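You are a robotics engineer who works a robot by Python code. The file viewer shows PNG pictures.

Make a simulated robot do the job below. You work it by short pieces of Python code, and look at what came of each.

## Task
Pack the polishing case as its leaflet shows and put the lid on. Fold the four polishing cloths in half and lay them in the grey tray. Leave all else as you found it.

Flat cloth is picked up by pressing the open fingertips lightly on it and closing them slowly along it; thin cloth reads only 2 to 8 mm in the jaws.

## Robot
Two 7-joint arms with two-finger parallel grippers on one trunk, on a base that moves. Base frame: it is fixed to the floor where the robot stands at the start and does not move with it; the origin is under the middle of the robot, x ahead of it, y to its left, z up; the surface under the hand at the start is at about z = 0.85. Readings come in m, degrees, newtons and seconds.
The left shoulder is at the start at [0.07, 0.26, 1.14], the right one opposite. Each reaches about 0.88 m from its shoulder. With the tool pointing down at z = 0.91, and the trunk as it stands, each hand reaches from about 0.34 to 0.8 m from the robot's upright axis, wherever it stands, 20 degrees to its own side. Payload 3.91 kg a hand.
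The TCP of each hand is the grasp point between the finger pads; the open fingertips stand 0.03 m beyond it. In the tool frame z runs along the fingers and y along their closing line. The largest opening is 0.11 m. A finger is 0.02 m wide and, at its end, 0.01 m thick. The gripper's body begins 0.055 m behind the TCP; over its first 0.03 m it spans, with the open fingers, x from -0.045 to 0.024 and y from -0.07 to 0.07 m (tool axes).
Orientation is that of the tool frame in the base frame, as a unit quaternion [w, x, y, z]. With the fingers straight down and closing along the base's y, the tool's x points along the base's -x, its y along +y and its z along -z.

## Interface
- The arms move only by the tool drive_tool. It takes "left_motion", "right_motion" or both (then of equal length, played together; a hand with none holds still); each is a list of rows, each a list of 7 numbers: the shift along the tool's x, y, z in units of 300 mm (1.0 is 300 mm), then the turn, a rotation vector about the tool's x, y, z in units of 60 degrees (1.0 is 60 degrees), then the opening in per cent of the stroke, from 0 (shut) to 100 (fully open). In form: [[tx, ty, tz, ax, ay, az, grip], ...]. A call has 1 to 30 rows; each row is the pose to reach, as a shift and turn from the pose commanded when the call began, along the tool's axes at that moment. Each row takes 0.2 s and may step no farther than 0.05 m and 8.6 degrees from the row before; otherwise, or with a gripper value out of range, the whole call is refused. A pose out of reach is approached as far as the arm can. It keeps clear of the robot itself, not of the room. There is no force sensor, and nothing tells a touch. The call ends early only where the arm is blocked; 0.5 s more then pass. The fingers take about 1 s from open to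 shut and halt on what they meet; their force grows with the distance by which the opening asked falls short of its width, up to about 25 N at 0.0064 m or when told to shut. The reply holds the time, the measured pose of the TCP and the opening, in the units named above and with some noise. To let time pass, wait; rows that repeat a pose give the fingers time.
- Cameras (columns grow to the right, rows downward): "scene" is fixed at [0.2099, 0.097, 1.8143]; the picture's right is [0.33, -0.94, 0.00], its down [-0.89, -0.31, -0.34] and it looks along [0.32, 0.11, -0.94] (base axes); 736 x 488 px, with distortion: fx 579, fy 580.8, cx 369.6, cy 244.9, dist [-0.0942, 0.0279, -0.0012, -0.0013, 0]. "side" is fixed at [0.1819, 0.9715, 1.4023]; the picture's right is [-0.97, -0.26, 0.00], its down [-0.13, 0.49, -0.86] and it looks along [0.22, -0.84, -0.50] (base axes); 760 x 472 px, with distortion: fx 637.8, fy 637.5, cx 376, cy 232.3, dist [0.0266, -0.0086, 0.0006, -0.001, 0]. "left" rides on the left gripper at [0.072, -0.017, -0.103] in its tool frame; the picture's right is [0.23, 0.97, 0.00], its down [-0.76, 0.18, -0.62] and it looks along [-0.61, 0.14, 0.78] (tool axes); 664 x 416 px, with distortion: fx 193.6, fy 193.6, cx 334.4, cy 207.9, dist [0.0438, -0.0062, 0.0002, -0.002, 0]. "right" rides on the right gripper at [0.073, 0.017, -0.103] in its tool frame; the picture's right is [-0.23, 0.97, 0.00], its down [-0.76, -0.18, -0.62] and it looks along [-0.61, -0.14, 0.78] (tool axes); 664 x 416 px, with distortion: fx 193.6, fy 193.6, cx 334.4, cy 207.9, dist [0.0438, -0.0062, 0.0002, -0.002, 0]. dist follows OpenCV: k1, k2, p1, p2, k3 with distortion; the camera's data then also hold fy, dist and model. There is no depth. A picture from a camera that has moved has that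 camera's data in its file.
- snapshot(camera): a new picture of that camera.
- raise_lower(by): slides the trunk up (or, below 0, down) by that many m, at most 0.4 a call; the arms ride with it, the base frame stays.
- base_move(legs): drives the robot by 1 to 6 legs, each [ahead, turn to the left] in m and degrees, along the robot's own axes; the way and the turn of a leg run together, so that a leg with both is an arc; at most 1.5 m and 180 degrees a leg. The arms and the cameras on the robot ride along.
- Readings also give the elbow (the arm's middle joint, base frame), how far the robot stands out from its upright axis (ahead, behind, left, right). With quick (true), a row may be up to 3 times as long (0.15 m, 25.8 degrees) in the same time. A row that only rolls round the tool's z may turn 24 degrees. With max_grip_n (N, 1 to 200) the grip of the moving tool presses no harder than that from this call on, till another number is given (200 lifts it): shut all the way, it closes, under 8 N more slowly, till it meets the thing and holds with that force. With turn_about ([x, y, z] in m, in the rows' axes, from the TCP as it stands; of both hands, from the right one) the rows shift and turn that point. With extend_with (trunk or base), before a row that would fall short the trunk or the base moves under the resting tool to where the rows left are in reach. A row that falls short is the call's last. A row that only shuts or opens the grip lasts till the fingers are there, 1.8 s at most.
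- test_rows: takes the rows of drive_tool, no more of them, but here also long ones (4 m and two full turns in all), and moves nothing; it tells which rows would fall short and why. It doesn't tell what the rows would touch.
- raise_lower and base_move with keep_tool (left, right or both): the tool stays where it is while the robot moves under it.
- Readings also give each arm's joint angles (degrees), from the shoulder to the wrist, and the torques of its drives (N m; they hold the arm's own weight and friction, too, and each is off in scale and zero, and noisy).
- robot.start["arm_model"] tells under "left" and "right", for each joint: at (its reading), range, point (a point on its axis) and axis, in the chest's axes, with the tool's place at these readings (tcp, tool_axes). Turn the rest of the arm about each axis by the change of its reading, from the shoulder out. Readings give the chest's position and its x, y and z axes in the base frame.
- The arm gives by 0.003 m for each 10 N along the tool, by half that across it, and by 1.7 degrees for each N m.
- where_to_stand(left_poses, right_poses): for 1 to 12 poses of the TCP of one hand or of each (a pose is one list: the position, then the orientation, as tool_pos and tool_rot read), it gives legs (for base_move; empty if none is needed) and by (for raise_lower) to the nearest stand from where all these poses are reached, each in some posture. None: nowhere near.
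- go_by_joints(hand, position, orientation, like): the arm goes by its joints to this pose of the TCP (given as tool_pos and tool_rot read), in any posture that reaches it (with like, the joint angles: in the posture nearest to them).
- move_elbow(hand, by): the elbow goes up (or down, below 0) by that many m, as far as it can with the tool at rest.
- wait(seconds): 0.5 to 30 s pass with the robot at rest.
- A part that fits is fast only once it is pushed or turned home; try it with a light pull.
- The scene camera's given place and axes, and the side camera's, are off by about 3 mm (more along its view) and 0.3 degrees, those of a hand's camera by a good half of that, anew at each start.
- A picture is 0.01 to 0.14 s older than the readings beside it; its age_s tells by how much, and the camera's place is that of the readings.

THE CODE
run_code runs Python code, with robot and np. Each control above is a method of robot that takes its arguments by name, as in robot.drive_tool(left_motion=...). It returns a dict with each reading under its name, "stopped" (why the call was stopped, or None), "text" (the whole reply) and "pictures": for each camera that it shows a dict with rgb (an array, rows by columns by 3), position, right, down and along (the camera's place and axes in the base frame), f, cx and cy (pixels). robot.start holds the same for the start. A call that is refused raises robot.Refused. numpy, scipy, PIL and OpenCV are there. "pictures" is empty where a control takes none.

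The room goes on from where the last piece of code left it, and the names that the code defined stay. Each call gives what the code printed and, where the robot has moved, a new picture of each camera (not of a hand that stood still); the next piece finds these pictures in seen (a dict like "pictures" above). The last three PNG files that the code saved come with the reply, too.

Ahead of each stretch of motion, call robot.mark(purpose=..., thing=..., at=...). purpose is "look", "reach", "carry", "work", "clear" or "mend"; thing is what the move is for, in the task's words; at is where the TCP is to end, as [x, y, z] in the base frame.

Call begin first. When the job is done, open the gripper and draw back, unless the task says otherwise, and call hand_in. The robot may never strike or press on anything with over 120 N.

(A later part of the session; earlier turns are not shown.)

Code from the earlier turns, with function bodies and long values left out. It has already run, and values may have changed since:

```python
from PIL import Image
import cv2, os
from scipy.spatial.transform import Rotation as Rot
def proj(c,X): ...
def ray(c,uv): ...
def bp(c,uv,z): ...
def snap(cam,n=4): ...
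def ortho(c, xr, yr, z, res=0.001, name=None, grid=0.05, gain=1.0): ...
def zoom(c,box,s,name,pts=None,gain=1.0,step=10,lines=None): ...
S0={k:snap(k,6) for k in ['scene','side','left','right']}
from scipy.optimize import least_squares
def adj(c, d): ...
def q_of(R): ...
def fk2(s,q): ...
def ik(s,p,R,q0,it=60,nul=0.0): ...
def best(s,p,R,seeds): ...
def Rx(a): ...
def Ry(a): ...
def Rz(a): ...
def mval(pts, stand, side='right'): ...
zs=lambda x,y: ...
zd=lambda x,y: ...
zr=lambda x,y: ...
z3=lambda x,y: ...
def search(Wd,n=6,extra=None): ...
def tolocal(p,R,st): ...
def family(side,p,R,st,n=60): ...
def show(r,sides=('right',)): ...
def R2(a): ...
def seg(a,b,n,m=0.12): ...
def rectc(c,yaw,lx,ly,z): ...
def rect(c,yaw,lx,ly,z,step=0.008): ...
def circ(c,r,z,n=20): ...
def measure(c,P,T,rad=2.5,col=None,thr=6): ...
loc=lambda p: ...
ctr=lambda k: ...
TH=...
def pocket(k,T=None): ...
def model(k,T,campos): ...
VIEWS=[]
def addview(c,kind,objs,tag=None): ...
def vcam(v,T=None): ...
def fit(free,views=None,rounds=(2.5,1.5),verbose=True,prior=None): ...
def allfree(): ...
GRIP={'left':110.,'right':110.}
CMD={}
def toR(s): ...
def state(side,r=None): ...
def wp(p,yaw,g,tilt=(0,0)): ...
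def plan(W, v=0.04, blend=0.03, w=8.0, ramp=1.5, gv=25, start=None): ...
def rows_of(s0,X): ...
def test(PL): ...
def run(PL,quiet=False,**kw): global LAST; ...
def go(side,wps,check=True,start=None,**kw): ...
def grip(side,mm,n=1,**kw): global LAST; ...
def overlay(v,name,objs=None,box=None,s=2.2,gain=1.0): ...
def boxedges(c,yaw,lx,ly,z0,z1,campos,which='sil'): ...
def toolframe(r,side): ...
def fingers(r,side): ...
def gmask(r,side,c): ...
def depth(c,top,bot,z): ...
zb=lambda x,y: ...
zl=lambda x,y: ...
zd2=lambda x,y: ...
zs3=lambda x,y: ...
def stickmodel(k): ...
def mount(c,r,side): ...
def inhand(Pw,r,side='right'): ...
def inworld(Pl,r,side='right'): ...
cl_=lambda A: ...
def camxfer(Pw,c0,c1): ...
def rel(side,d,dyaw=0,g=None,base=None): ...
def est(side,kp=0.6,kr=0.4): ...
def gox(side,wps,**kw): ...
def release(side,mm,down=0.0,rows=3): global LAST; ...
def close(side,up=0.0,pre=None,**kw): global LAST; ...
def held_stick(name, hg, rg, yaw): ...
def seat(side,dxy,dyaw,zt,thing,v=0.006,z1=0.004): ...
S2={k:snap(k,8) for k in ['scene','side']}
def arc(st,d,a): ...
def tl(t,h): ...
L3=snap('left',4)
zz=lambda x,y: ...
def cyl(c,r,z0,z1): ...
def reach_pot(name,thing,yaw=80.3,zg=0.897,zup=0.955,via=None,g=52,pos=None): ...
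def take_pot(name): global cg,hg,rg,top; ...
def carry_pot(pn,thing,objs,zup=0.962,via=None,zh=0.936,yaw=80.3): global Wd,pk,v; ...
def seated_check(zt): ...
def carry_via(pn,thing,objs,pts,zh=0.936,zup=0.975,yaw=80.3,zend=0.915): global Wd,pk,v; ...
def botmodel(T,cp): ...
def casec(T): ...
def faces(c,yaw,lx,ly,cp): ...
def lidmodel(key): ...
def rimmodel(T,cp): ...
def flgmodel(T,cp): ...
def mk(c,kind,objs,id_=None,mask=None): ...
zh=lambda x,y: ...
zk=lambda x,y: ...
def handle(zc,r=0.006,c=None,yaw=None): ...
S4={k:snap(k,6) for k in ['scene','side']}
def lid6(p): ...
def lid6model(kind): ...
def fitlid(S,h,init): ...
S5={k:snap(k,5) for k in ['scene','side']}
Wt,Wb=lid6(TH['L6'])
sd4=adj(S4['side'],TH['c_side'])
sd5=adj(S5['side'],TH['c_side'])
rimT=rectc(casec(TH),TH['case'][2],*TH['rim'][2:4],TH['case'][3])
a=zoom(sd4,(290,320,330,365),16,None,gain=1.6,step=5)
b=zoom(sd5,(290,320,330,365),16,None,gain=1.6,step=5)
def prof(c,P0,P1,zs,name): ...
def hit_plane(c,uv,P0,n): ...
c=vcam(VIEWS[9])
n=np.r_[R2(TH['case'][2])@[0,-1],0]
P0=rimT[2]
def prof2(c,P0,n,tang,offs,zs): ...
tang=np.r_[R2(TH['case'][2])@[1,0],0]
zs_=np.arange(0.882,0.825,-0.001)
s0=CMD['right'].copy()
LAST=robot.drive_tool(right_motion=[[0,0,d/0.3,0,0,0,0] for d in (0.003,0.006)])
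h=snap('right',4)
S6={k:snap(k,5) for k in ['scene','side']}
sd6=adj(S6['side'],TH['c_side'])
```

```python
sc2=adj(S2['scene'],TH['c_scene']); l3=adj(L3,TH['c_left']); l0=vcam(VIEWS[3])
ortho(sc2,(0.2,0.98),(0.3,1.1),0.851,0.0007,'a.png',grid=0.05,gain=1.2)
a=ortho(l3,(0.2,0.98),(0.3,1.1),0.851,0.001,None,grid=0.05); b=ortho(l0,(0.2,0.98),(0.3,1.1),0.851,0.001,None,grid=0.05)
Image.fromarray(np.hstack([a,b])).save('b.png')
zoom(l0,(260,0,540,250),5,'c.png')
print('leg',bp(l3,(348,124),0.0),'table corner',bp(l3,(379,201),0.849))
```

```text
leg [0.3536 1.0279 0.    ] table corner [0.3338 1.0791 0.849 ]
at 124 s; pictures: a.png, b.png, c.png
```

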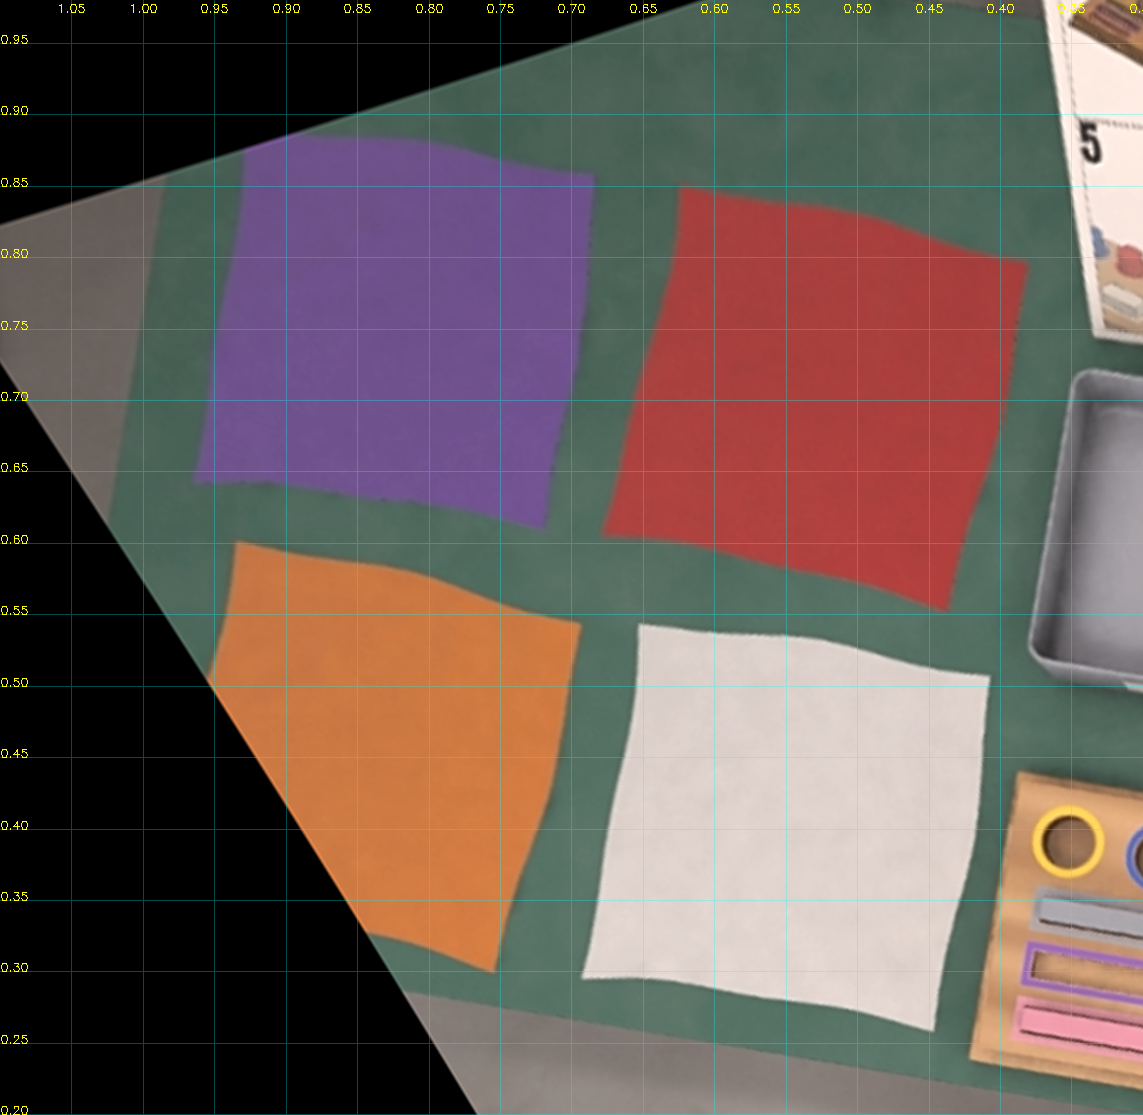

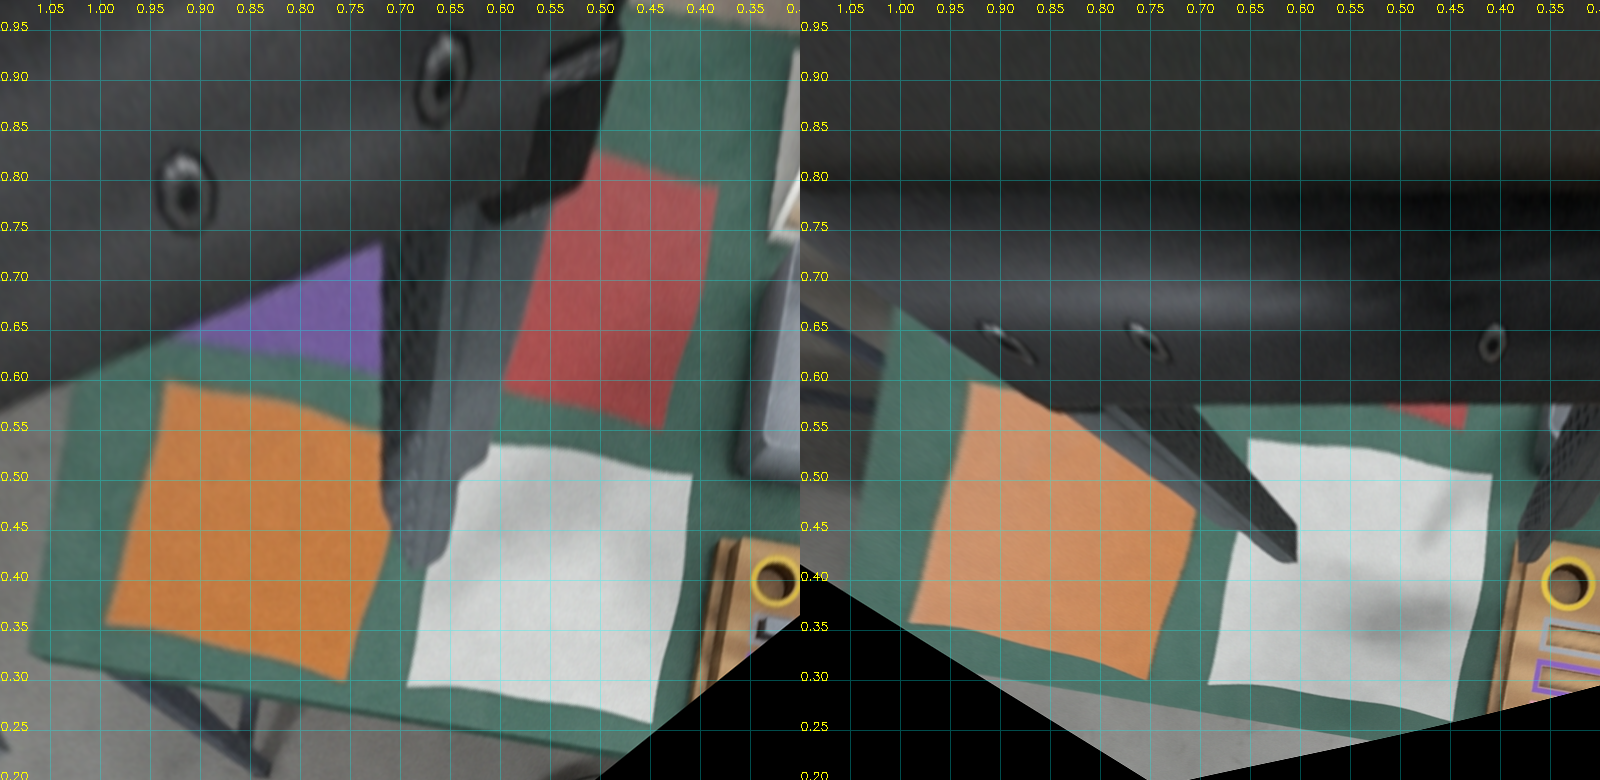

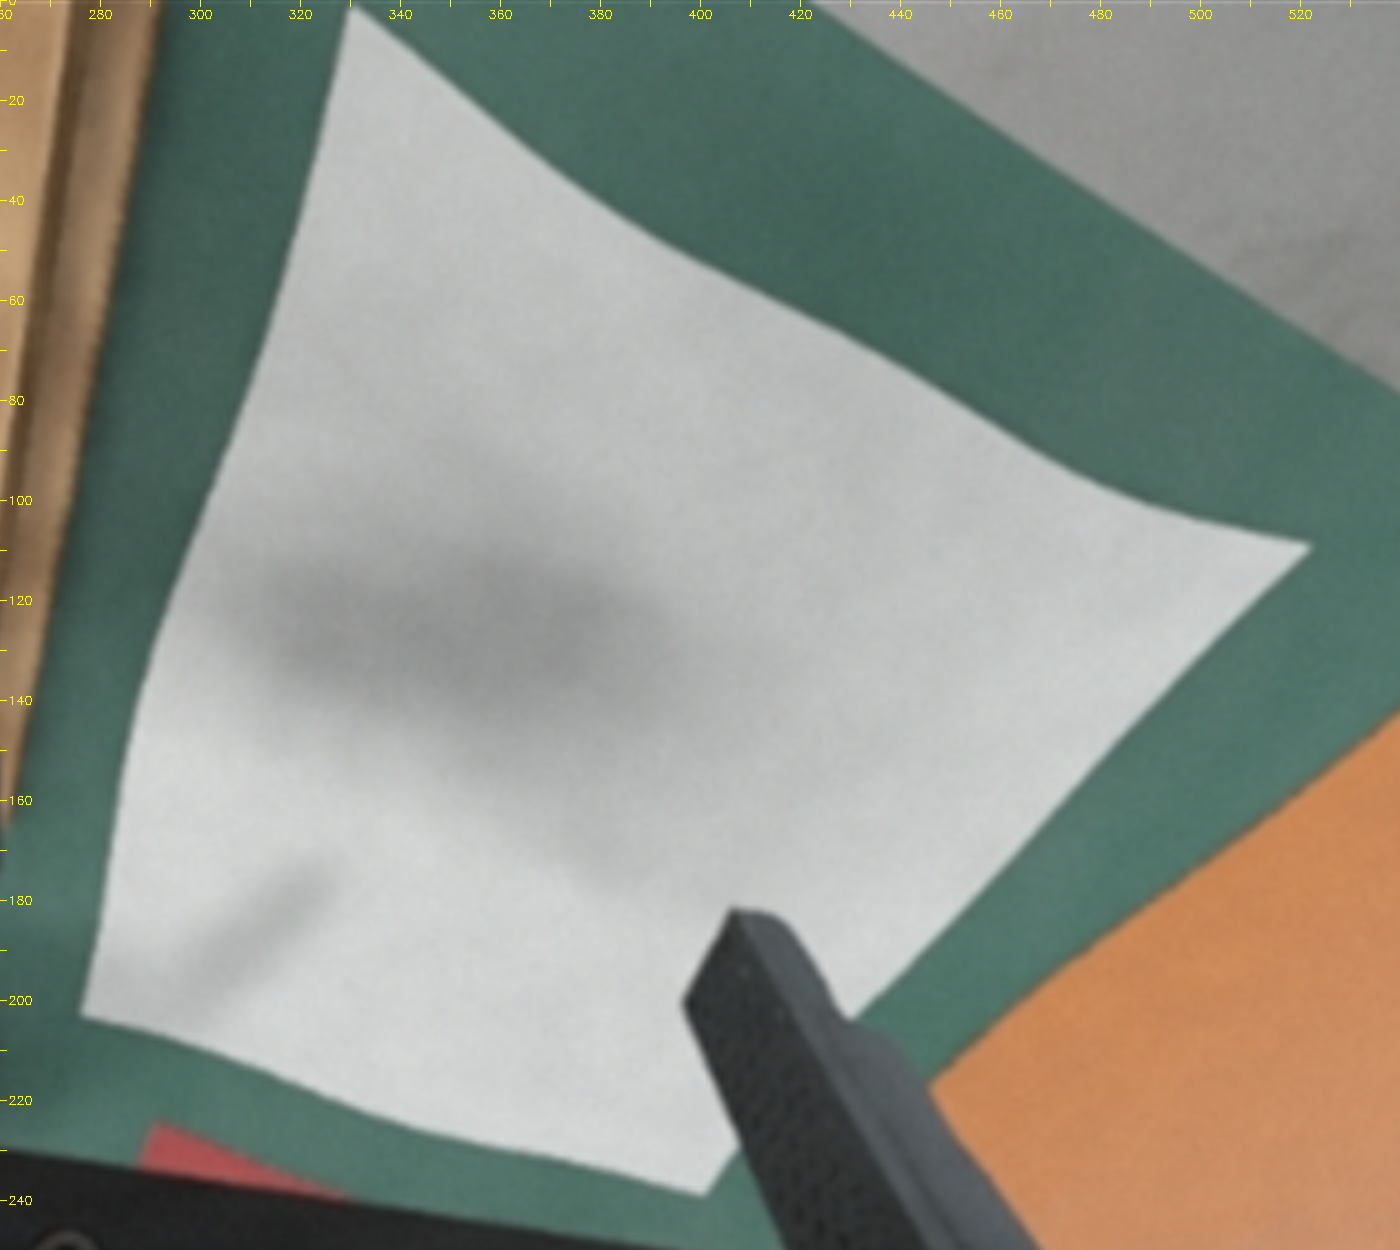

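```python
CL={'white':(0.4009,0.5496,-8.8),'red':(0.701,0.530,-12.8),'purple':(0.750,0.824,-7.7),'orange':(0.450,0.844,-13.7)}
TRAY=(0.577,0.196,-9.6); AH=0.09
def pair(c,z,du=0,a=None):
    a=AH if a is None else a; R=R2(c[2]); p=np.array(c[:2])+R@[du,0]
    return np.r_[p+R@[0,a],z],np.r_[p-R@[0,a],z]
def pv(prs,ST):
    return np.minimum(mval(np.array([p[0] for p in prs]),ST,'left'),mval(np.array([p[1] for p in prs]),ST,'right')).min(-1)
ST=np.stack(np.meshgrid(np.arange(-0.1,0.24,0.02),np.arange(0.1,0.86,0.02),np.arange(-60,51,5),np.array([1.24,1.28,1.32,1.36,1.40]),indexing='ij'),-1).reshape(-1,4)
ST=ST[(ST[:,0]<0.155+0.16*ST[:,1]-0.10)&(np.hypot(ST[:,0]-0.354,ST[:,1]-1.03)>0.35)]
VC={k:pv([pair(c,0.88),pair(c,1.04)],ST) for k,c in CL.items()}
VC['tray']=pv([pair(TRAY,1.04,0.07),pair(TRAY,0.98,0.07),pair(TRAY,0.89,-0.06),pair(TRAY,1.0,-0.06)],ST)
def topS(keys,n=4):
    v=np.min([VC[k] for k in keys],0); print(keys)
    for i in np.argsort(-v)[:n]: print('  ',ST[i].round(2),round(float(v[i]),1),{k:int(VC[k][i]) for k in VC})
topS(list(VC)); 
for k in CL: topS([k,'tray'])
topS(['red','white','tray']); topS(['orange','purple'])
# one spot, turning on it
xy=np.unique(ST[:,[0,1,3]],axis=0); res_=[]
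for p in xy:
    m=np.abs(ST[:,[0,1,3]]-p).sum(1)<1e-6; res_.append([VC[k][m].max() for k in VC]+[ST[m][VC[k][m].argmax(),2] for k in VC])
res_=np.array(res_)
for i in np.argsort(-res_[:,:5].min(1))[:6]: print(xy[i].round(2),res_[i].round())
```

```text
['white', 'red', 'purple', 'orange', 'tray']
   [ -0.1    0.1  -60.     1.24] -1.0 {'white': -1, 'red': -1, 'purple': -1, 'orange': -1, 'tray': -1}
   [ -0.1    0.1  -60.     1.28] -1.0 {'white': -1, 'red': -1, 'purple': -1, 'orange': -1, 'tray': -1}
   [ -0.1    0.1  -60.     1.32] -1.0 {'white': -1, 'red': -1, 'purple': -1, 'orange': -1, 'tray': -1}
   [ -0.1    0.1  -60.     1.36] -1.0 {'white': -1, 'red': -1, 'purple': -1, 'orange': -1, 'tray': -1}
['white', 'tray']
   [  0.02   0.48 -20.     1.4 ] 4.9 {'white': 4, 'red': -1, 'purple': -1, 'orange': -1, 'tray': 5}
   [  0.     0.44 -15.     1.36] 4.0 {'white': 3, 'red': -1, 'purple': -1, 'orange': -1, 'tray': 4}
   [  0.04   0.46 -15.     1.4 ] 3.9 {'white': 4, 'red': -1, 'purple': -1, 'orange': -1, 'tray': 3}
   [ -0.02   0.44 -15.     1.28] 3.9 {'white': 3, 'red': -1, 'purple': -1, 'orange': -1, 'tray': 4}
['red', 'tray']
   [  0.14   0.54 -20.     1.24] 3.9 {'white': -1, 'red': 3, 'purple': -1, 'orange': -1, 'tray': 4}
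   [ 0.12  0.42 -5.    1.24] 2.9 {'white': -1, 'red': 6, 'purple': -1, 'orange': -1, 'tray': 2}
   [  0.12   0.46 -10.     1.24] 2.7 {'white': -1, 'red': 3, 'purple': -1, 'orange': -1, 'tray': 2}
   [ 0.12  0.42 -5.    1.28] 2.4 {'white': -1, 'red': 4, 'purple': -1, 'orange': -1, 'tray': 2}
['purple', 'tray']
   [ -0.1    0.1  -60.     1.24] -1.0 {'white': -1, 'red': -1, 'purple': -1, 'orange': -1, 'tray': -1}
   [ -0.1    0.1  -60.     1.28] -1.0 {'white': -1, 'red': -1, 'purple': -1, 'orange': -1, 'tray': -1}
   [ -0.1    0.1  -60.     1.32] -1.0 {'white': -1, 'red': -1, 'purple': -1, 'orange': -1, 'tray': -1}
   [ -0.1    0.1  -60.     1.36] -1.0 {'white': -1, 'red': -1, 'purple': -1, 'orange': -1, 'tray': -1}
['orange', 'tray']
   [ -0.1    0.1  -60.     1.24] -1.0 {'white': -1, 'red': -1, 'purple': -1, 'orange': -1, 'tray': -1}
   [ -0.1    0.1  -60.     1.28] -1.0 {'white': -1, 'red': -1, 'purple': -1, 'orange': -1, 'tray': -1}
   [ -0.1    0.1  -60.     1.32] -1.0 {'white': -1, 'red': -1, 'purple': -1, 'orange': -1, 'tray': -1}
   [ -0.1    0.1  -60.     1.36] -1.0 {'white': -1, 'red': -1, 'purple': -1, 'orange': -1, 'tray': -1}
['red', 'white', 'tray']
   [0.1  0.32 5.   1.32] 1.1 {'white': 1, 'red': 1, 'purple': -1, 'orange': -1, 'tray': 1}
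   [0.1  0.32 5.   1.36] 0.8 {'white': 1, 'red': 1, 'purple': -1, 'orange': -1, 'tray': 0}
   [0.1  0.32 5.   1.28] 0.6 {'white': 0, 'red': 1, 'purple': -1, 'orange': -1, 'tray': 2}
   [0.1  0.36 0.   1.36] 0.6 {'white': 0, 'red': 1, 'purple': -1, 'orange': -1, 'tray': 1}
['orange', 'purple']
   [0.1  0.76 5.   1.32] 14.3 {'white': -1, 'red': -1, 'purple': 14, 'orange': 15, 'tray': -1}
   [0.12 0.76 5.   1.36] 14.0 {'white': -1, 'red': -1, 'purple': 16, 'orange': 14, 'tray': -1}
   [0.08 0.8  0.   1.28] 13.9 {'white': -1, 'red': -1, 'purple': 13, 'orange': 15, 'tray': -1}
   [0.1  0.74 5.   1.32] 13.8 {'white': -1, 'red': -1, 'purple': 15, 'orange': 13, 'tray': -1}
[0.14 0.64 1.4 ] [  8.  18.  10.  17.   8. -15. -15.  10.  30. -35.]
[0.12 0.64 1.4 ] [ 11.  20.   6.  19.   6. -15. -10.  10.  30. -35.]
[0.14 0.62 1.4 ] [  6.  20.   6.  18.  11. -15. -10.  10.  35. -35.]
[0.14 0.58 1.4 ] [  5.  19.   7.  20.  16.  -5. -10.  15.  40. -35.]
[0.1  0.62 1.32] [  5.  20.   6.  19.   7. -10. -10.  10.  30. -35.]
[0.16 0.66 1.4 ] [  8.  23.  15.  13.   5. -20. -15.  10.  25. -40.]
at 124 s; pictures: none, as the robot has not moved
```

```python
sd0=adj(S0['side'],TH['c_side'])
zoom(sd0,(540,0,760,472),2.6,'a.png',gain=1.8,step=20)
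l1=adj(seen['left'],TH['c_left']) if 'left' in seen else None
lA=adj(snap('left',2),TH['c_left']); zoom(lA,(400,0,664,416),2.8,'b.png',step=20)
print('other table legs',bp(lA,[(507,123),(650,80)],0.0))
CL2=dict(CL); CL2['orange']=(0.450,0.844,76.3)
def rep(nm,prs,st):
    st=np.array(st,float); print(nm,st,'L',mval(np.array([p[0] for p in prs]),st,'left').round(),'R',mval(np.array([p[1] for p in prs]),st,'right').round())
trp=[pair(TRAY,1.04,0.07),pair(TRAY,0.98,0.07),pair(TRAY,0.89,-0.06),pair(TRAY,1.0,-0.06)]
for hz in (1.28,1.32,1.36):
    for hd in (-30,-35,-40): rep('tray',trp,(0.14,0.575,hd,hz))
    for hd in (10,15,20): rep('purple',[pair(CL['purple'],0.88),pair(CL['purple'],1.04)],(0.14,0.575,hd,hz))
    for hd in (35,45): rep('orange',[pair(CL2['orange'],0.88),pair(CL2['orange'],1.04)],(0.14,0.575,hd,hz))
    for hd in (-15,-5): rep('red',[pair(CL['red'],0.88),pair(CL['red'],1.04)],(0.14,0.575,hd,hz))
    rep('white',[pair(CL['white'],0.88),pair(CL['white'],1.04)],(-0.02,0.61,-5,hz))
```

```text
other table legs [[-1.1704  1.4216  0.    ]
 [-1.8661  1.5597  0.    ]]
tray [  0.14    0.575 -30.      1.28 ] L [14. 14. 13. 13.] R [16. 16. 24. 21.]
tray [  0.14    0.575 -35.      1.28 ] L [19. 19. 19. 19.] R [15. 16. 23. 21.]
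tray [  0.14    0.575 -40.      1.28 ] L [22. 23. 23. 24.] R [ 9.  6. 23. 21.]
purple [ 0.14   0.575 10.     1.28 ] L [20. 15.] R [3. 2.]
purple [ 0.14   0.575 15.     1.28 ] L [19. 14.] R [ 9. 13.]
purple [ 0.14   0.575 20.     1.28 ] L [13.  7.] R [17. 19.]
orange [ 0.14   0.575 35.     1.28 ] L [20. 10.] R [21. 23.]
orange [ 0.14   0.575 45.     1.28 ] L [22. 19.] R [24. 26.]
red [  0.14    0.575 -15.      1.28 ] L [23. 20.] R [14. 15.]
red [ 0.14   0.575 -5.     1.28 ] L [24. 23.] R [25. 22.]
white [-0.02  0.61 -5.    1.28] L [23. 25.] R [24. 22.]
tray [  0.14    0.575 -30.      1.32 ] L [13. 12. 13. 14.] R [18. 20. 25. 21.]
tray [  0.14    0.575 -35.      1.32 ] L [21. 20. 18. 18.] R [15. 15. 23. 18.]
tray [  0.14    0.575 -40.      1.32 ] L [22. 23. 23. 24.] R [ 9. 10. 24. 21.]
purple [ 0.14   0.575 10.     1.32 ] L [22. 18.] R [2. 2.]
purple [ 0.14   0.575 15.     1.32 ] L [14. 16.] R [ 8. 12.]
purple [ 0.14   0.575 20.     1.32 ] L [10. 14.] R [17. 17.]
orange [ 0.14   0.575 35.     1.32 ] L [21. 11.] R [22. 23.]
orange [ 0.14   0.575 45.     1.32 ] L [23. 20.] R [23. 23.]
red [  0.14    0.575 -15.      1.32 ] L [23. 22.] R [14. 16.]
red [ 0.14   0.575 -5.     1.32 ] L [22. 23.] R [25. 23.]
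white [-0.02  0.61 -5.    1.32] L [23. 26.] R [23. 24.]
tray [  0.14    0.575 -30.      1.36 ] L [13. 11. 13. 14.] R [19. 20. 26. 24.]
tray [  0.14    0.575 -35.      1.36 ] L [19. 20. 18. 18.] R [15. 18. 25. 23.]
tray [  0.14    0.575 -40.      1.36 ] L [21. 23. 23. 24.] R [ 6.  9. 24. 24.]
purple [ 0.14   0.575 10.     1.36 ] L [26. 20.] R [1. 2.]
purple [ 0.14   0.575 15.     1.36 ] L [17. 17.] R [ 8. 10.]
purple [ 0.14   0.575 20.     1.36 ] L [-1. 15.] R [16. 19.]
orange [ 0.14   0.575 35.     1.36 ] L [23. 14.] R [22. 22.]
orange [ 0.14   0.575 45.     1.36 ] L [22. 21.] R [23. 24.]
red [  0.14    0.575 -15.      1.36 ] L [27. 21.] R [12. 16.]
red [ 0.14   0.575 -5.     1.36 ] L [24. 21.] R [24. 21.]
white [-0.02  0.61 -5.    1.36] L [24. 25.] R [25. 23.]
at 124 s; pictures: a.png, b.png
```

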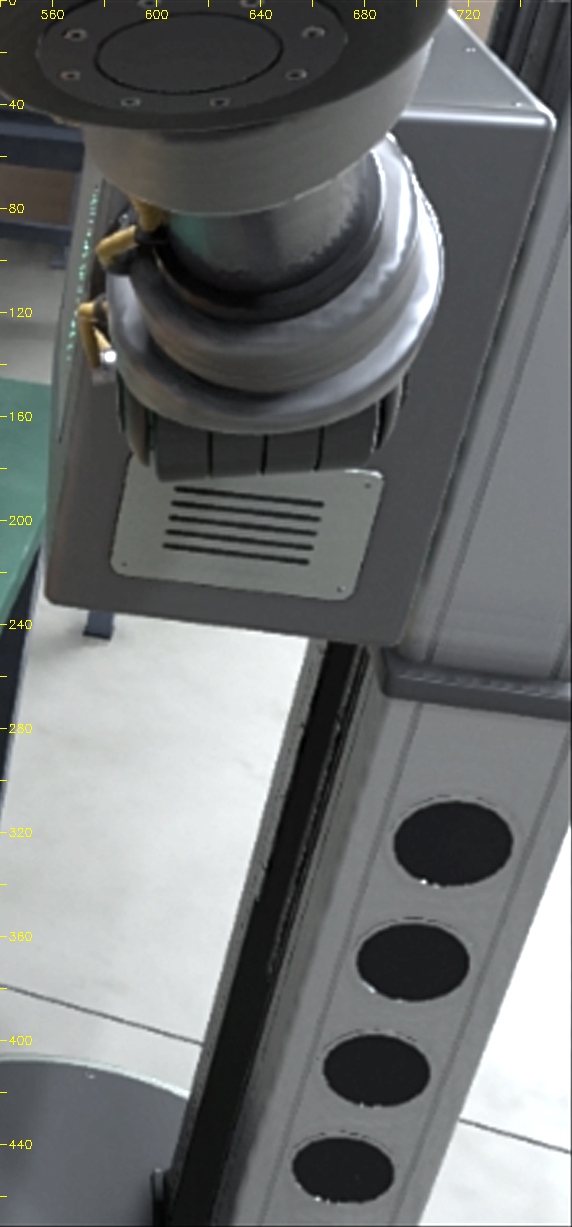

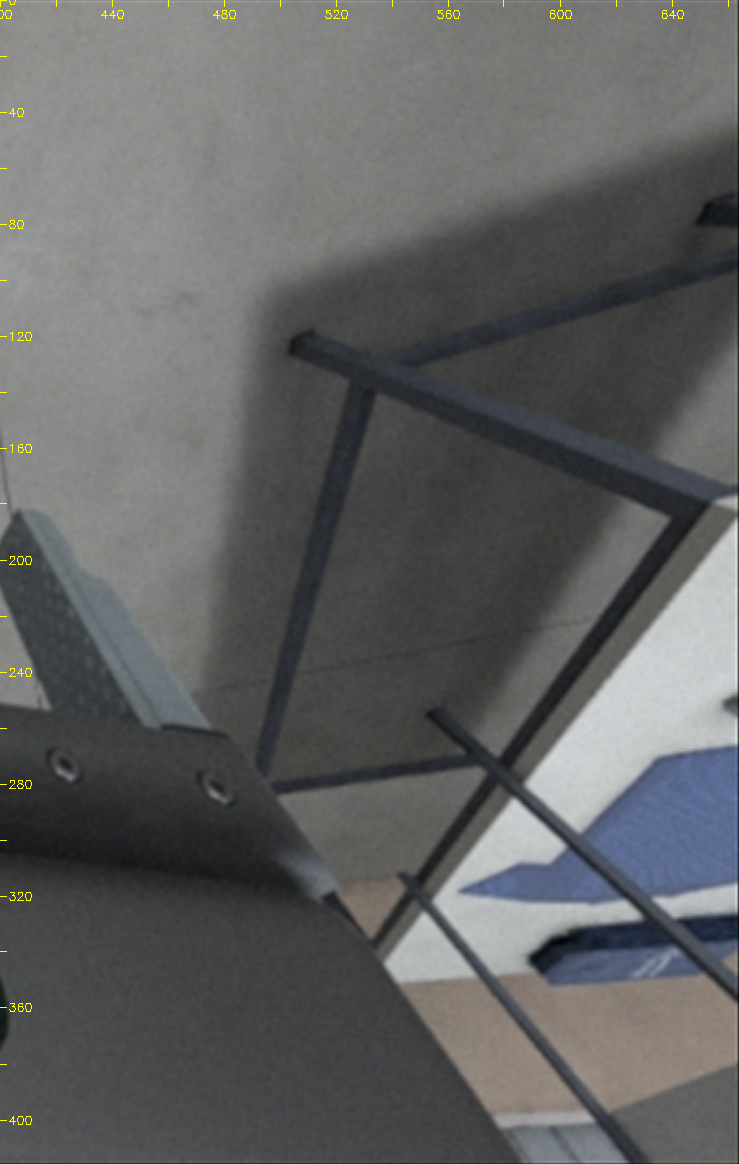

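```python
robot.mark(purpose='clear',thing='lid',at=[0.3146,0.2582,1.06])
dz=LAST['right_tool_pos'][2]-CMD['right'][2]; print(dz)
LAST=robot.drive_tool(right_motion=[[0,0,-dz*0.6/0.3,0,0,0,0],[0,0,-dz/0.3,0,0,0,0],[0,0,-dz/0.3,0,0,0,40/1.1]]); CMD['right'][2]+=dz; GRIP['right']=40; show(LAST)
s0=est('right'); bs=np.array([-0.2089,-0.0015]); q=bs+R2(47.6)@[0.45,-0.17]
PL=plan({'right':[wp([s0[0],s0[1],1.05],s0[3],44),wp([*q,1.09],s0[3]+35,50)]},v=[0.03,0.04],blend=0.02,start={'right':s0})
assert 'every row' in test(PL); run(PL)
def legs_to(st,tg,a1,d1=0.12):
    def f(x):
        s=arc(arc(arc(st,d1,x[0]),x[1],0),a1,tg[2]-st[2]-x[0]); return s[:2]-tg[:2]
    x=least_squares(f,[25,0.5]).x; return [[d1,float(x[0])],[float(x[1]),0],[a1,float(tg[2]-st[2]-x[0])]]
st=np.array([*LAST['robot x, y, heading'],1.4]); lg=legs_to(st,np.array([-0.02,0.60,-5]),0.10); print(lg)
S7={k:snap(k,4) for k in ['scene','side']}
zoom(adj(S7['side'],TH['c_side']),(270,170,560,410),4,'a.png',gain=1.3)
```

```text
0.009979999999999989
t 125.0 stopped None base [-0.2089, -0.0015, 47.6] chest z 1.398
  right [0.3141 0.2582 0.9722] yaw 80.0 tilt 0.2 w 0.0396 q [84.5, 23.4, -115.6, 84.8, -62.0, -2.8, 119.6] el [0.361, 0.058, 1.35]
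test (9 rows): every row is in reach
t 128.1 stopped None base [-0.2089, -0.0015, 47.6] chest z 1.3992
  right [0.2194 0.2162 1.0887] yaw 115.0 tilt 0.2 w 0.0495 q [97.0, 25.2, -110.7, 117.0, -71.1, -2.2, 113.1] el [0.367, 0.05, 1.432]
[[0.12, 33.76842538692217], [0.4436593383253222, 0], [0.1, -86.36842538692217]]
at 128 s; pictures: scene, right, side, a.png
```

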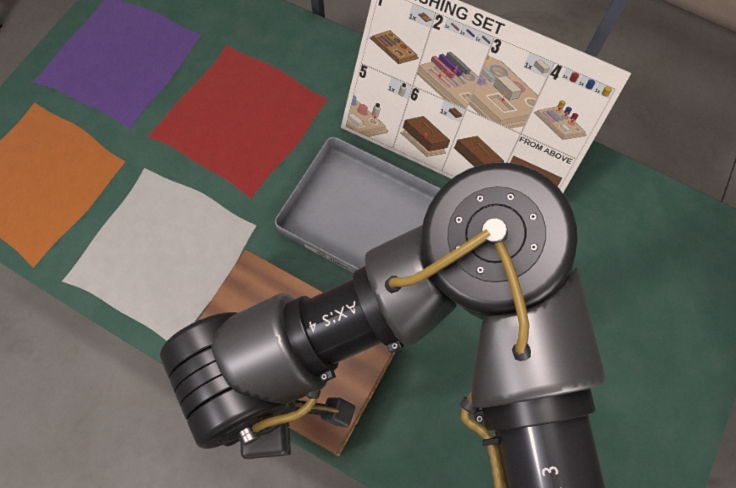

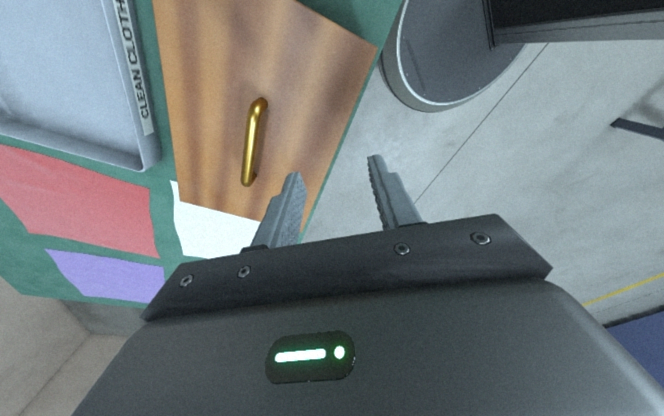

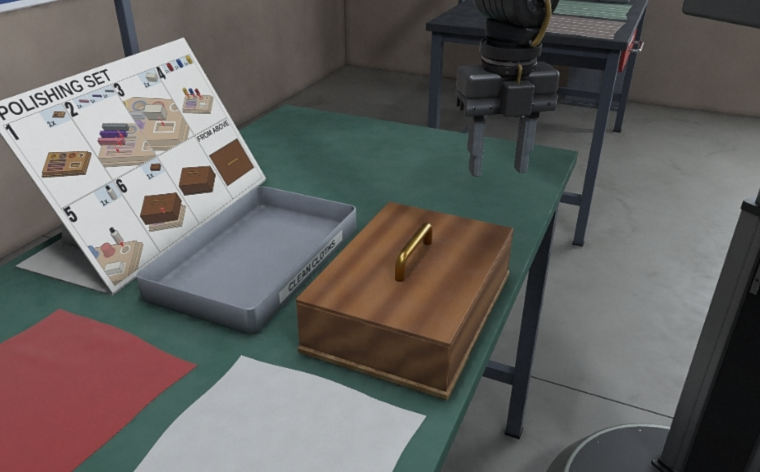

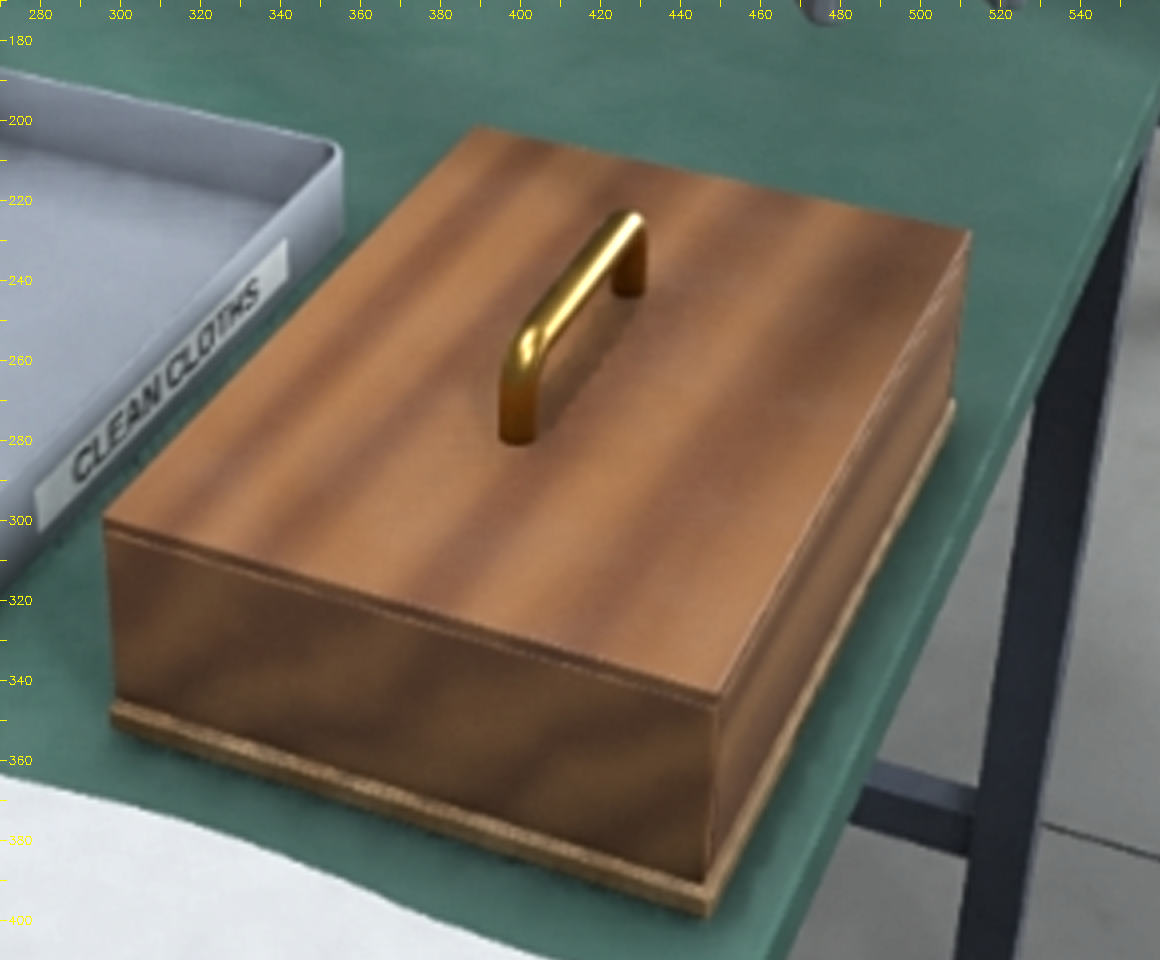

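```python
robot.mark(purpose='reach',thing='white cloth',at=[0.401,0.55,0.881])
LAST=robot.base_move(legs=lg); CMD.clear(); show(LAST,('right','left'))
assert not LAST['stopped']
LAST=robot.raise_lower(by=-0.07); show(LAST,('right','left'))
def pw(c,z,g,du=0,a=None,t=0):
    # both hands on the fold line; t leans the fingertips toward the line's normal
    pl,pr=pair(c,z,du,a); return wp(pl,c[2]-90,g,tl(t,c[2])),wp(pr,c[2]+90,g,tl(t,c[2]))
def plan2(prs,**kw):
    st={s:est(s) for s in('left','right')}
    return plan({'left':[p[0] for p in prs],'right':[p[1] for p in prs]},start=kw.pop('start',st),**kw)
PL=plan2([pw(CL['white'],0.99,50),pw(CL['white'],0.90,50)],v=[0.04,0.025],blend=0.03); t=test(PL)
```

```text
t 136.4 stopped None base [-0.0229, 0.6195, -3.6] chest z 1.3992
  right [0.4119 0.4204 1.0896] yaw 63.6 tilt 0.3 w 0.0495 q [97.1, 24.9, -110.7, 116.9, -71.5, -2.2, 113.2] el [0.374, 0.203, 1.432]
  left [0.3698 1.0741 1.2727] yaw -3.8 tilt 0.5 w 0.11 q [-12.2, 127.7, 7.5, 125.9, -61.4, 24.7, 138.9] el [0.162, 1.168, 1.622]
t 137.8 stopped None base [-0.0229, 0.6195, -3.6] chest z 1.3291
  right [0.4125 0.4203 1.0198] yaw 63.6 tilt 0.2 w 0.0495 q [97.1, 24.9, -110.6, 116.8, -71.5, -2.1, 113.2] el [0.374, 0.203, 1.363]
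  left [0.3696 1.0737 1.2032] yaw -3.8 tilt 0.5 w 0.11 q [-12.1, 127.8, 7.4, 126.0, -61.4, 24.7, 138.9] el [0.161, 1.168, 1.553]
test (17 rows): left hand would fall short: row 8, 9, 10, 11, 12, 13, 14, 15, 16, 17 (row 8: joint 1, 2 at its end (1 is at the shoulder); short by 0.016 m and 3.0 degrees; another posture of the arm reaches the last pose; with extend_with the robot looks for a place from which the rows are in reach)
at 138 s; pictures: scene, right, left, side
```

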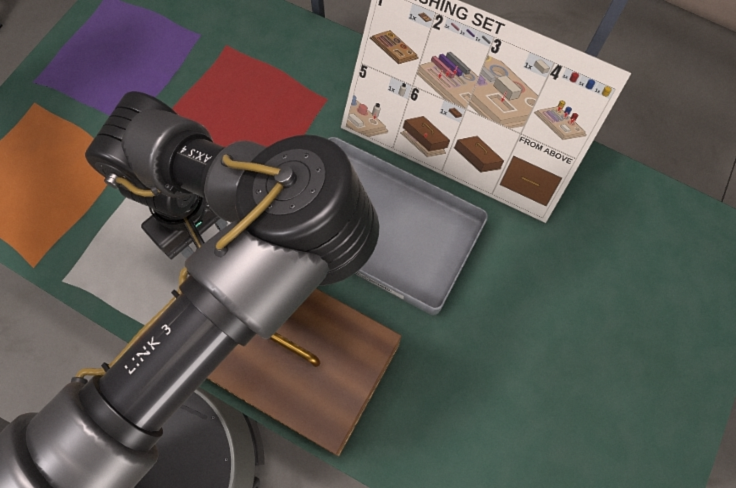

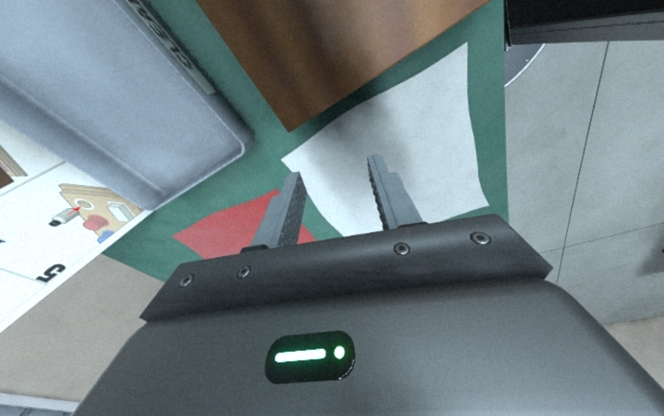

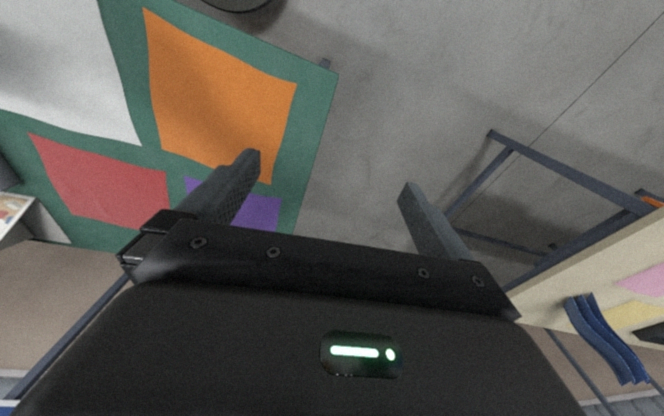

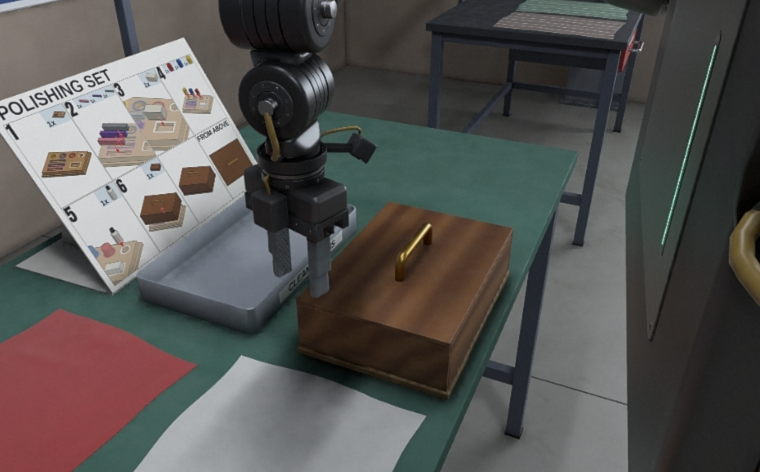

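```python
L4=snap('left',4); rL4=LAST
def stand(r=None):
    r=r or LAST; A=np.array(r['chest axes']); c=r['chest position']; return np.array([c[0],c[1],np.degrees(np.arctan2(A[0,1],A[0,0])),c[2]])
st=stand(); tgt=wp([0.425,0.67,1.02],-98.8,110)
pl,Rl=tolocal(tgt[:3],toR(tgt),st)
qL,e,pts=ik('left',pl,Rl,[85,25,-105,110,-65,-10,80],80,0.2); print(qL.round(),e,pts[3])
q0=np.array(LAST['left_joint angles'])
Rb=Rot.from_euler('z',st[2],degrees=True); o=np.array([st[0],st[1],st[3]])
for t in np.linspace(0,1,9):
    P,Rt,pts,_=fk2('left',q0+(qL-q0)*t); print(round(t,2),(Rb.apply(P)+o).round(3),Rt[:,2].round(2),(Rb.apply(pts[3])+o).round(2))
```

```text
[ 100.    9. -114.  110.  -66.    2.   95.] 6.406944150699383e-05 [0.4446 0.2911 0.0529]
0.0 [0.369 1.073 1.203] [-0.    0.01 -1.  ] [0.16 1.17 1.55]
0.12 [0.351 1.099 1.154] [ 0.07 -0.18 -0.98] [0.11 1.22 1.47]
0.25 [0.35 1.07 1.09] [ 0.11 -0.38 -0.92] [0.1  1.25 1.38]
0.38 [0.367 0.996 1.037] [ 0.08 -0.55 -0.83] [0.14 1.25 1.29]
0.5 [0.387 0.895 1.01 ] [-0.01 -0.65 -0.76] [0.21 1.21 1.23]
0.62 [0.395 0.794 1.005] [-0.14 -0.64 -0.75] [0.3  1.15 1.21]
0.75 [0.393 0.715 1.008] [-0.23 -0.52 -0.82] [0.38 1.07 1.23]
0.88 [0.396 0.674 1.01 ] [-0.19 -0.29 -0.94] [0.43 0.98 1.3 ]
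1.0 [0.425 0.67  1.02 ] [-0. -0. -1.] [0.44 0.88 1.38]
at 138 s; pictures: none, as the robot has not moved
```

```python
robot.mark(purpose='reach',thing='white cloth',at=list(pair(CL['white'],0.881)[0]))
LAST=robot.go_by_joints(hand='left',position=[float(a) for a in tgt[:3]],orientation=[float(a) for a in q_of(toR(tgt))],like=[float(a) for a in qL]); show(LAST,('left','right'))
assert not LAST['stopped']
CMD['left']=tgt.copy()
PL=plan2([pw(CL['white'],0.97,50),pw(CL['white'],0.895,50)],v=[0.035,0.025],blend=0.03,gv=22)
assert 'every row' in test(PL); run(PL)
print(LAST['left_joint torques'],LAST['right_joint torques'])
```

```text
t 142.2 stopped None base [-0.0229, 0.6195, -3.6] chest z 1.3299
  left [0.4249 0.6703 1.0198] yaw -98.9 tilt 0.2 w 0.11 q [98.3, 9.6, -111.8, 110.0, -68.1, 1.1, 93.8] el [0.44, 0.888, 1.373]
  right [0.4121 0.4197 1.0187] yaw 63.6 tilt 0.1 w 0.0495 q [96.9, 24.9, -110.7, 116.8, -71.5, -2.3, 113.2] el [0.374, 0.203, 1.362]
test (7 rows): every row is in reach
t 144.4 stopped None base [-0.0229, 0.6195, -3.6] chest z 1.3292
  left [0.4154 0.6388 0.8947] yaw -98.9 tilt 0.2 w 0.0499 q [84.4, 2.3, -119.3, 96.2, -61.1, -8.8, 88.0] el [0.437, 0.841, 1.277]
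  right [0.3876 0.4605 0.8956] yaw 81.0 tilt 0.4 w 0.0495 q [82.1, 16.9, -116.3, 107.6, -64.9, -15.5, 94.3] el [0.388, 0.252, 1.265]
[20.53, 0.47, 6.87, 0.98, -0.08, -0.13, 0.06] [27.29, 0.22, 6.3, 0.61, -0.22, -0.18, 0.0]
at 144 s; pictures: scene, right, left, side
```

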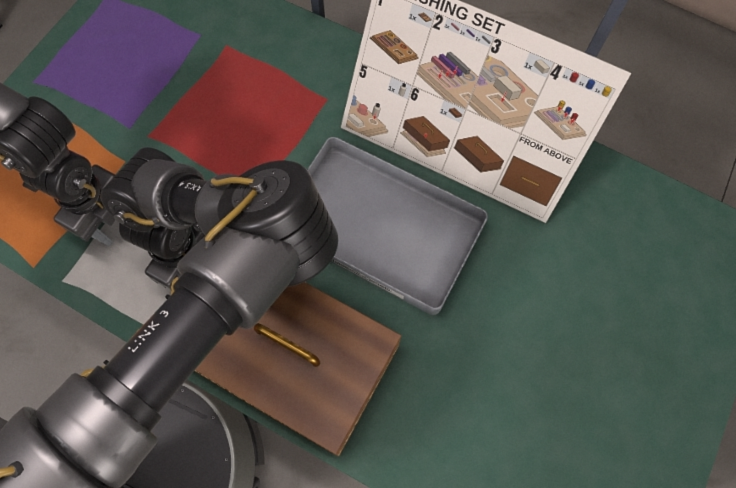

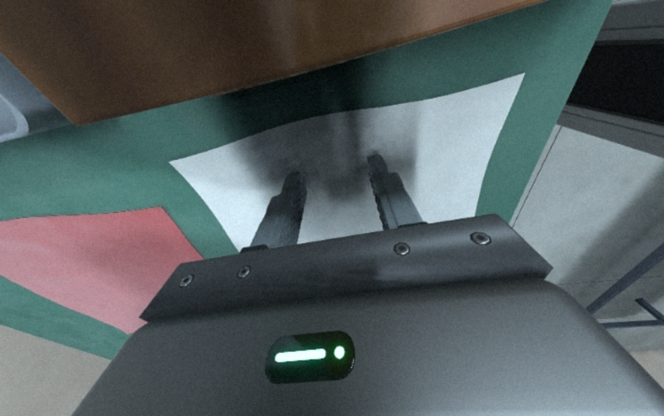

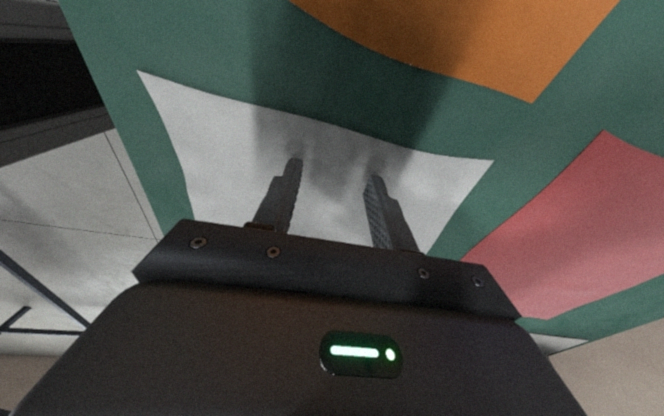

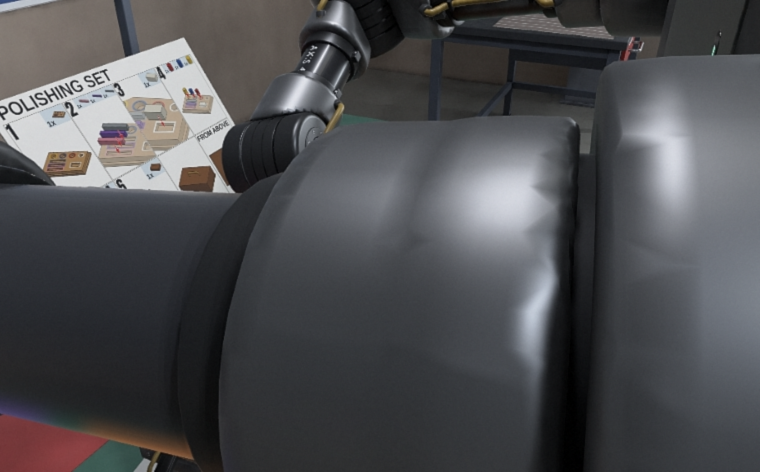

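```python
def hands(n=2): return {s:adj(snap(s,n),TH['c_'+s]) for s in('left','right')}
def cloth_corners(c,w=0.249): return rectc(c[:2],c[2],w,w,0.851)
def twoview(H,name,lines=None,box=(60,20,620,300),s=2.3,gain=1.3):
    Image.fromarray(np.vstack([zoom(H[k],box,s,None,lines=lines,gain=gain,step=20) for k in('left','right')])).save(name)
H=hands(); 
print('L corners',bp(H['left'],[(136,70),(494,161)],0.851),'R corners',bp(H['right'],[(168,162),(525,72.5)],0.851))
twoview(H,'a.png',[cl_(cloth_corners(CL['white']))])
def tq(): print('  z',LAST['left_tool_pos'][2],LAST['right_tool_pos'][2],'cmd',CMD['left'][2].round(4),CMD['right'][2].round(4),'tq',LAST['left_joint torques'][:4],LAST['right_joint torques'][:4])
tq()
PL=plan2([pw(CL['white'],0.8800,50)],v=0.005,start={s:est(s,0.8) for s in('left','right')})
robot.mark(purpose='reach',thing='white cloth',at=[0.401,0.55,0.881]); run(PL); tq()
```

```text
L corners [[0.2939 0.6923 0.851 ]
 [0.5396 0.6538 0.851 ]] R corners [[0.5069 0.4076 0.851 ]
 [0.2598 0.4465 0.851 ]]
  z 0.8947 0.8956 cmd 0.895 0.895 tq [20.53, 0.47, 6.87, 0.98] [27.29, 0.22, 6.3, 0.61]
t 145.9 stopped None base [-0.0229, 0.6195, -3.6] chest z 1.3295
  left [0.4144 0.638  0.8805] yaw -98.9 tilt 0.1 w 0.0499 q [82.6, 1.8, -120.0, 94.3, -60.2, -9.6, 86.7] el [0.435, 0.839, 1.266]
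  right [0.3871 0.4608 0.8812] yaw 81.2 tilt 0.2 w 0.0493 q [80.7, 16.8, -117.6, 105.9, -62.7, -16.5, 92.2] el [0.386, 0.252, 1.256]
  z 0.8805 0.8812 cmd 0.88 0.88 tq [19.43, -0.59, 6.18, 0.78] [25.47, 0.18, 5.63, 0.57]
at 146 s; pictures: scene, right, left, side, a.png
```

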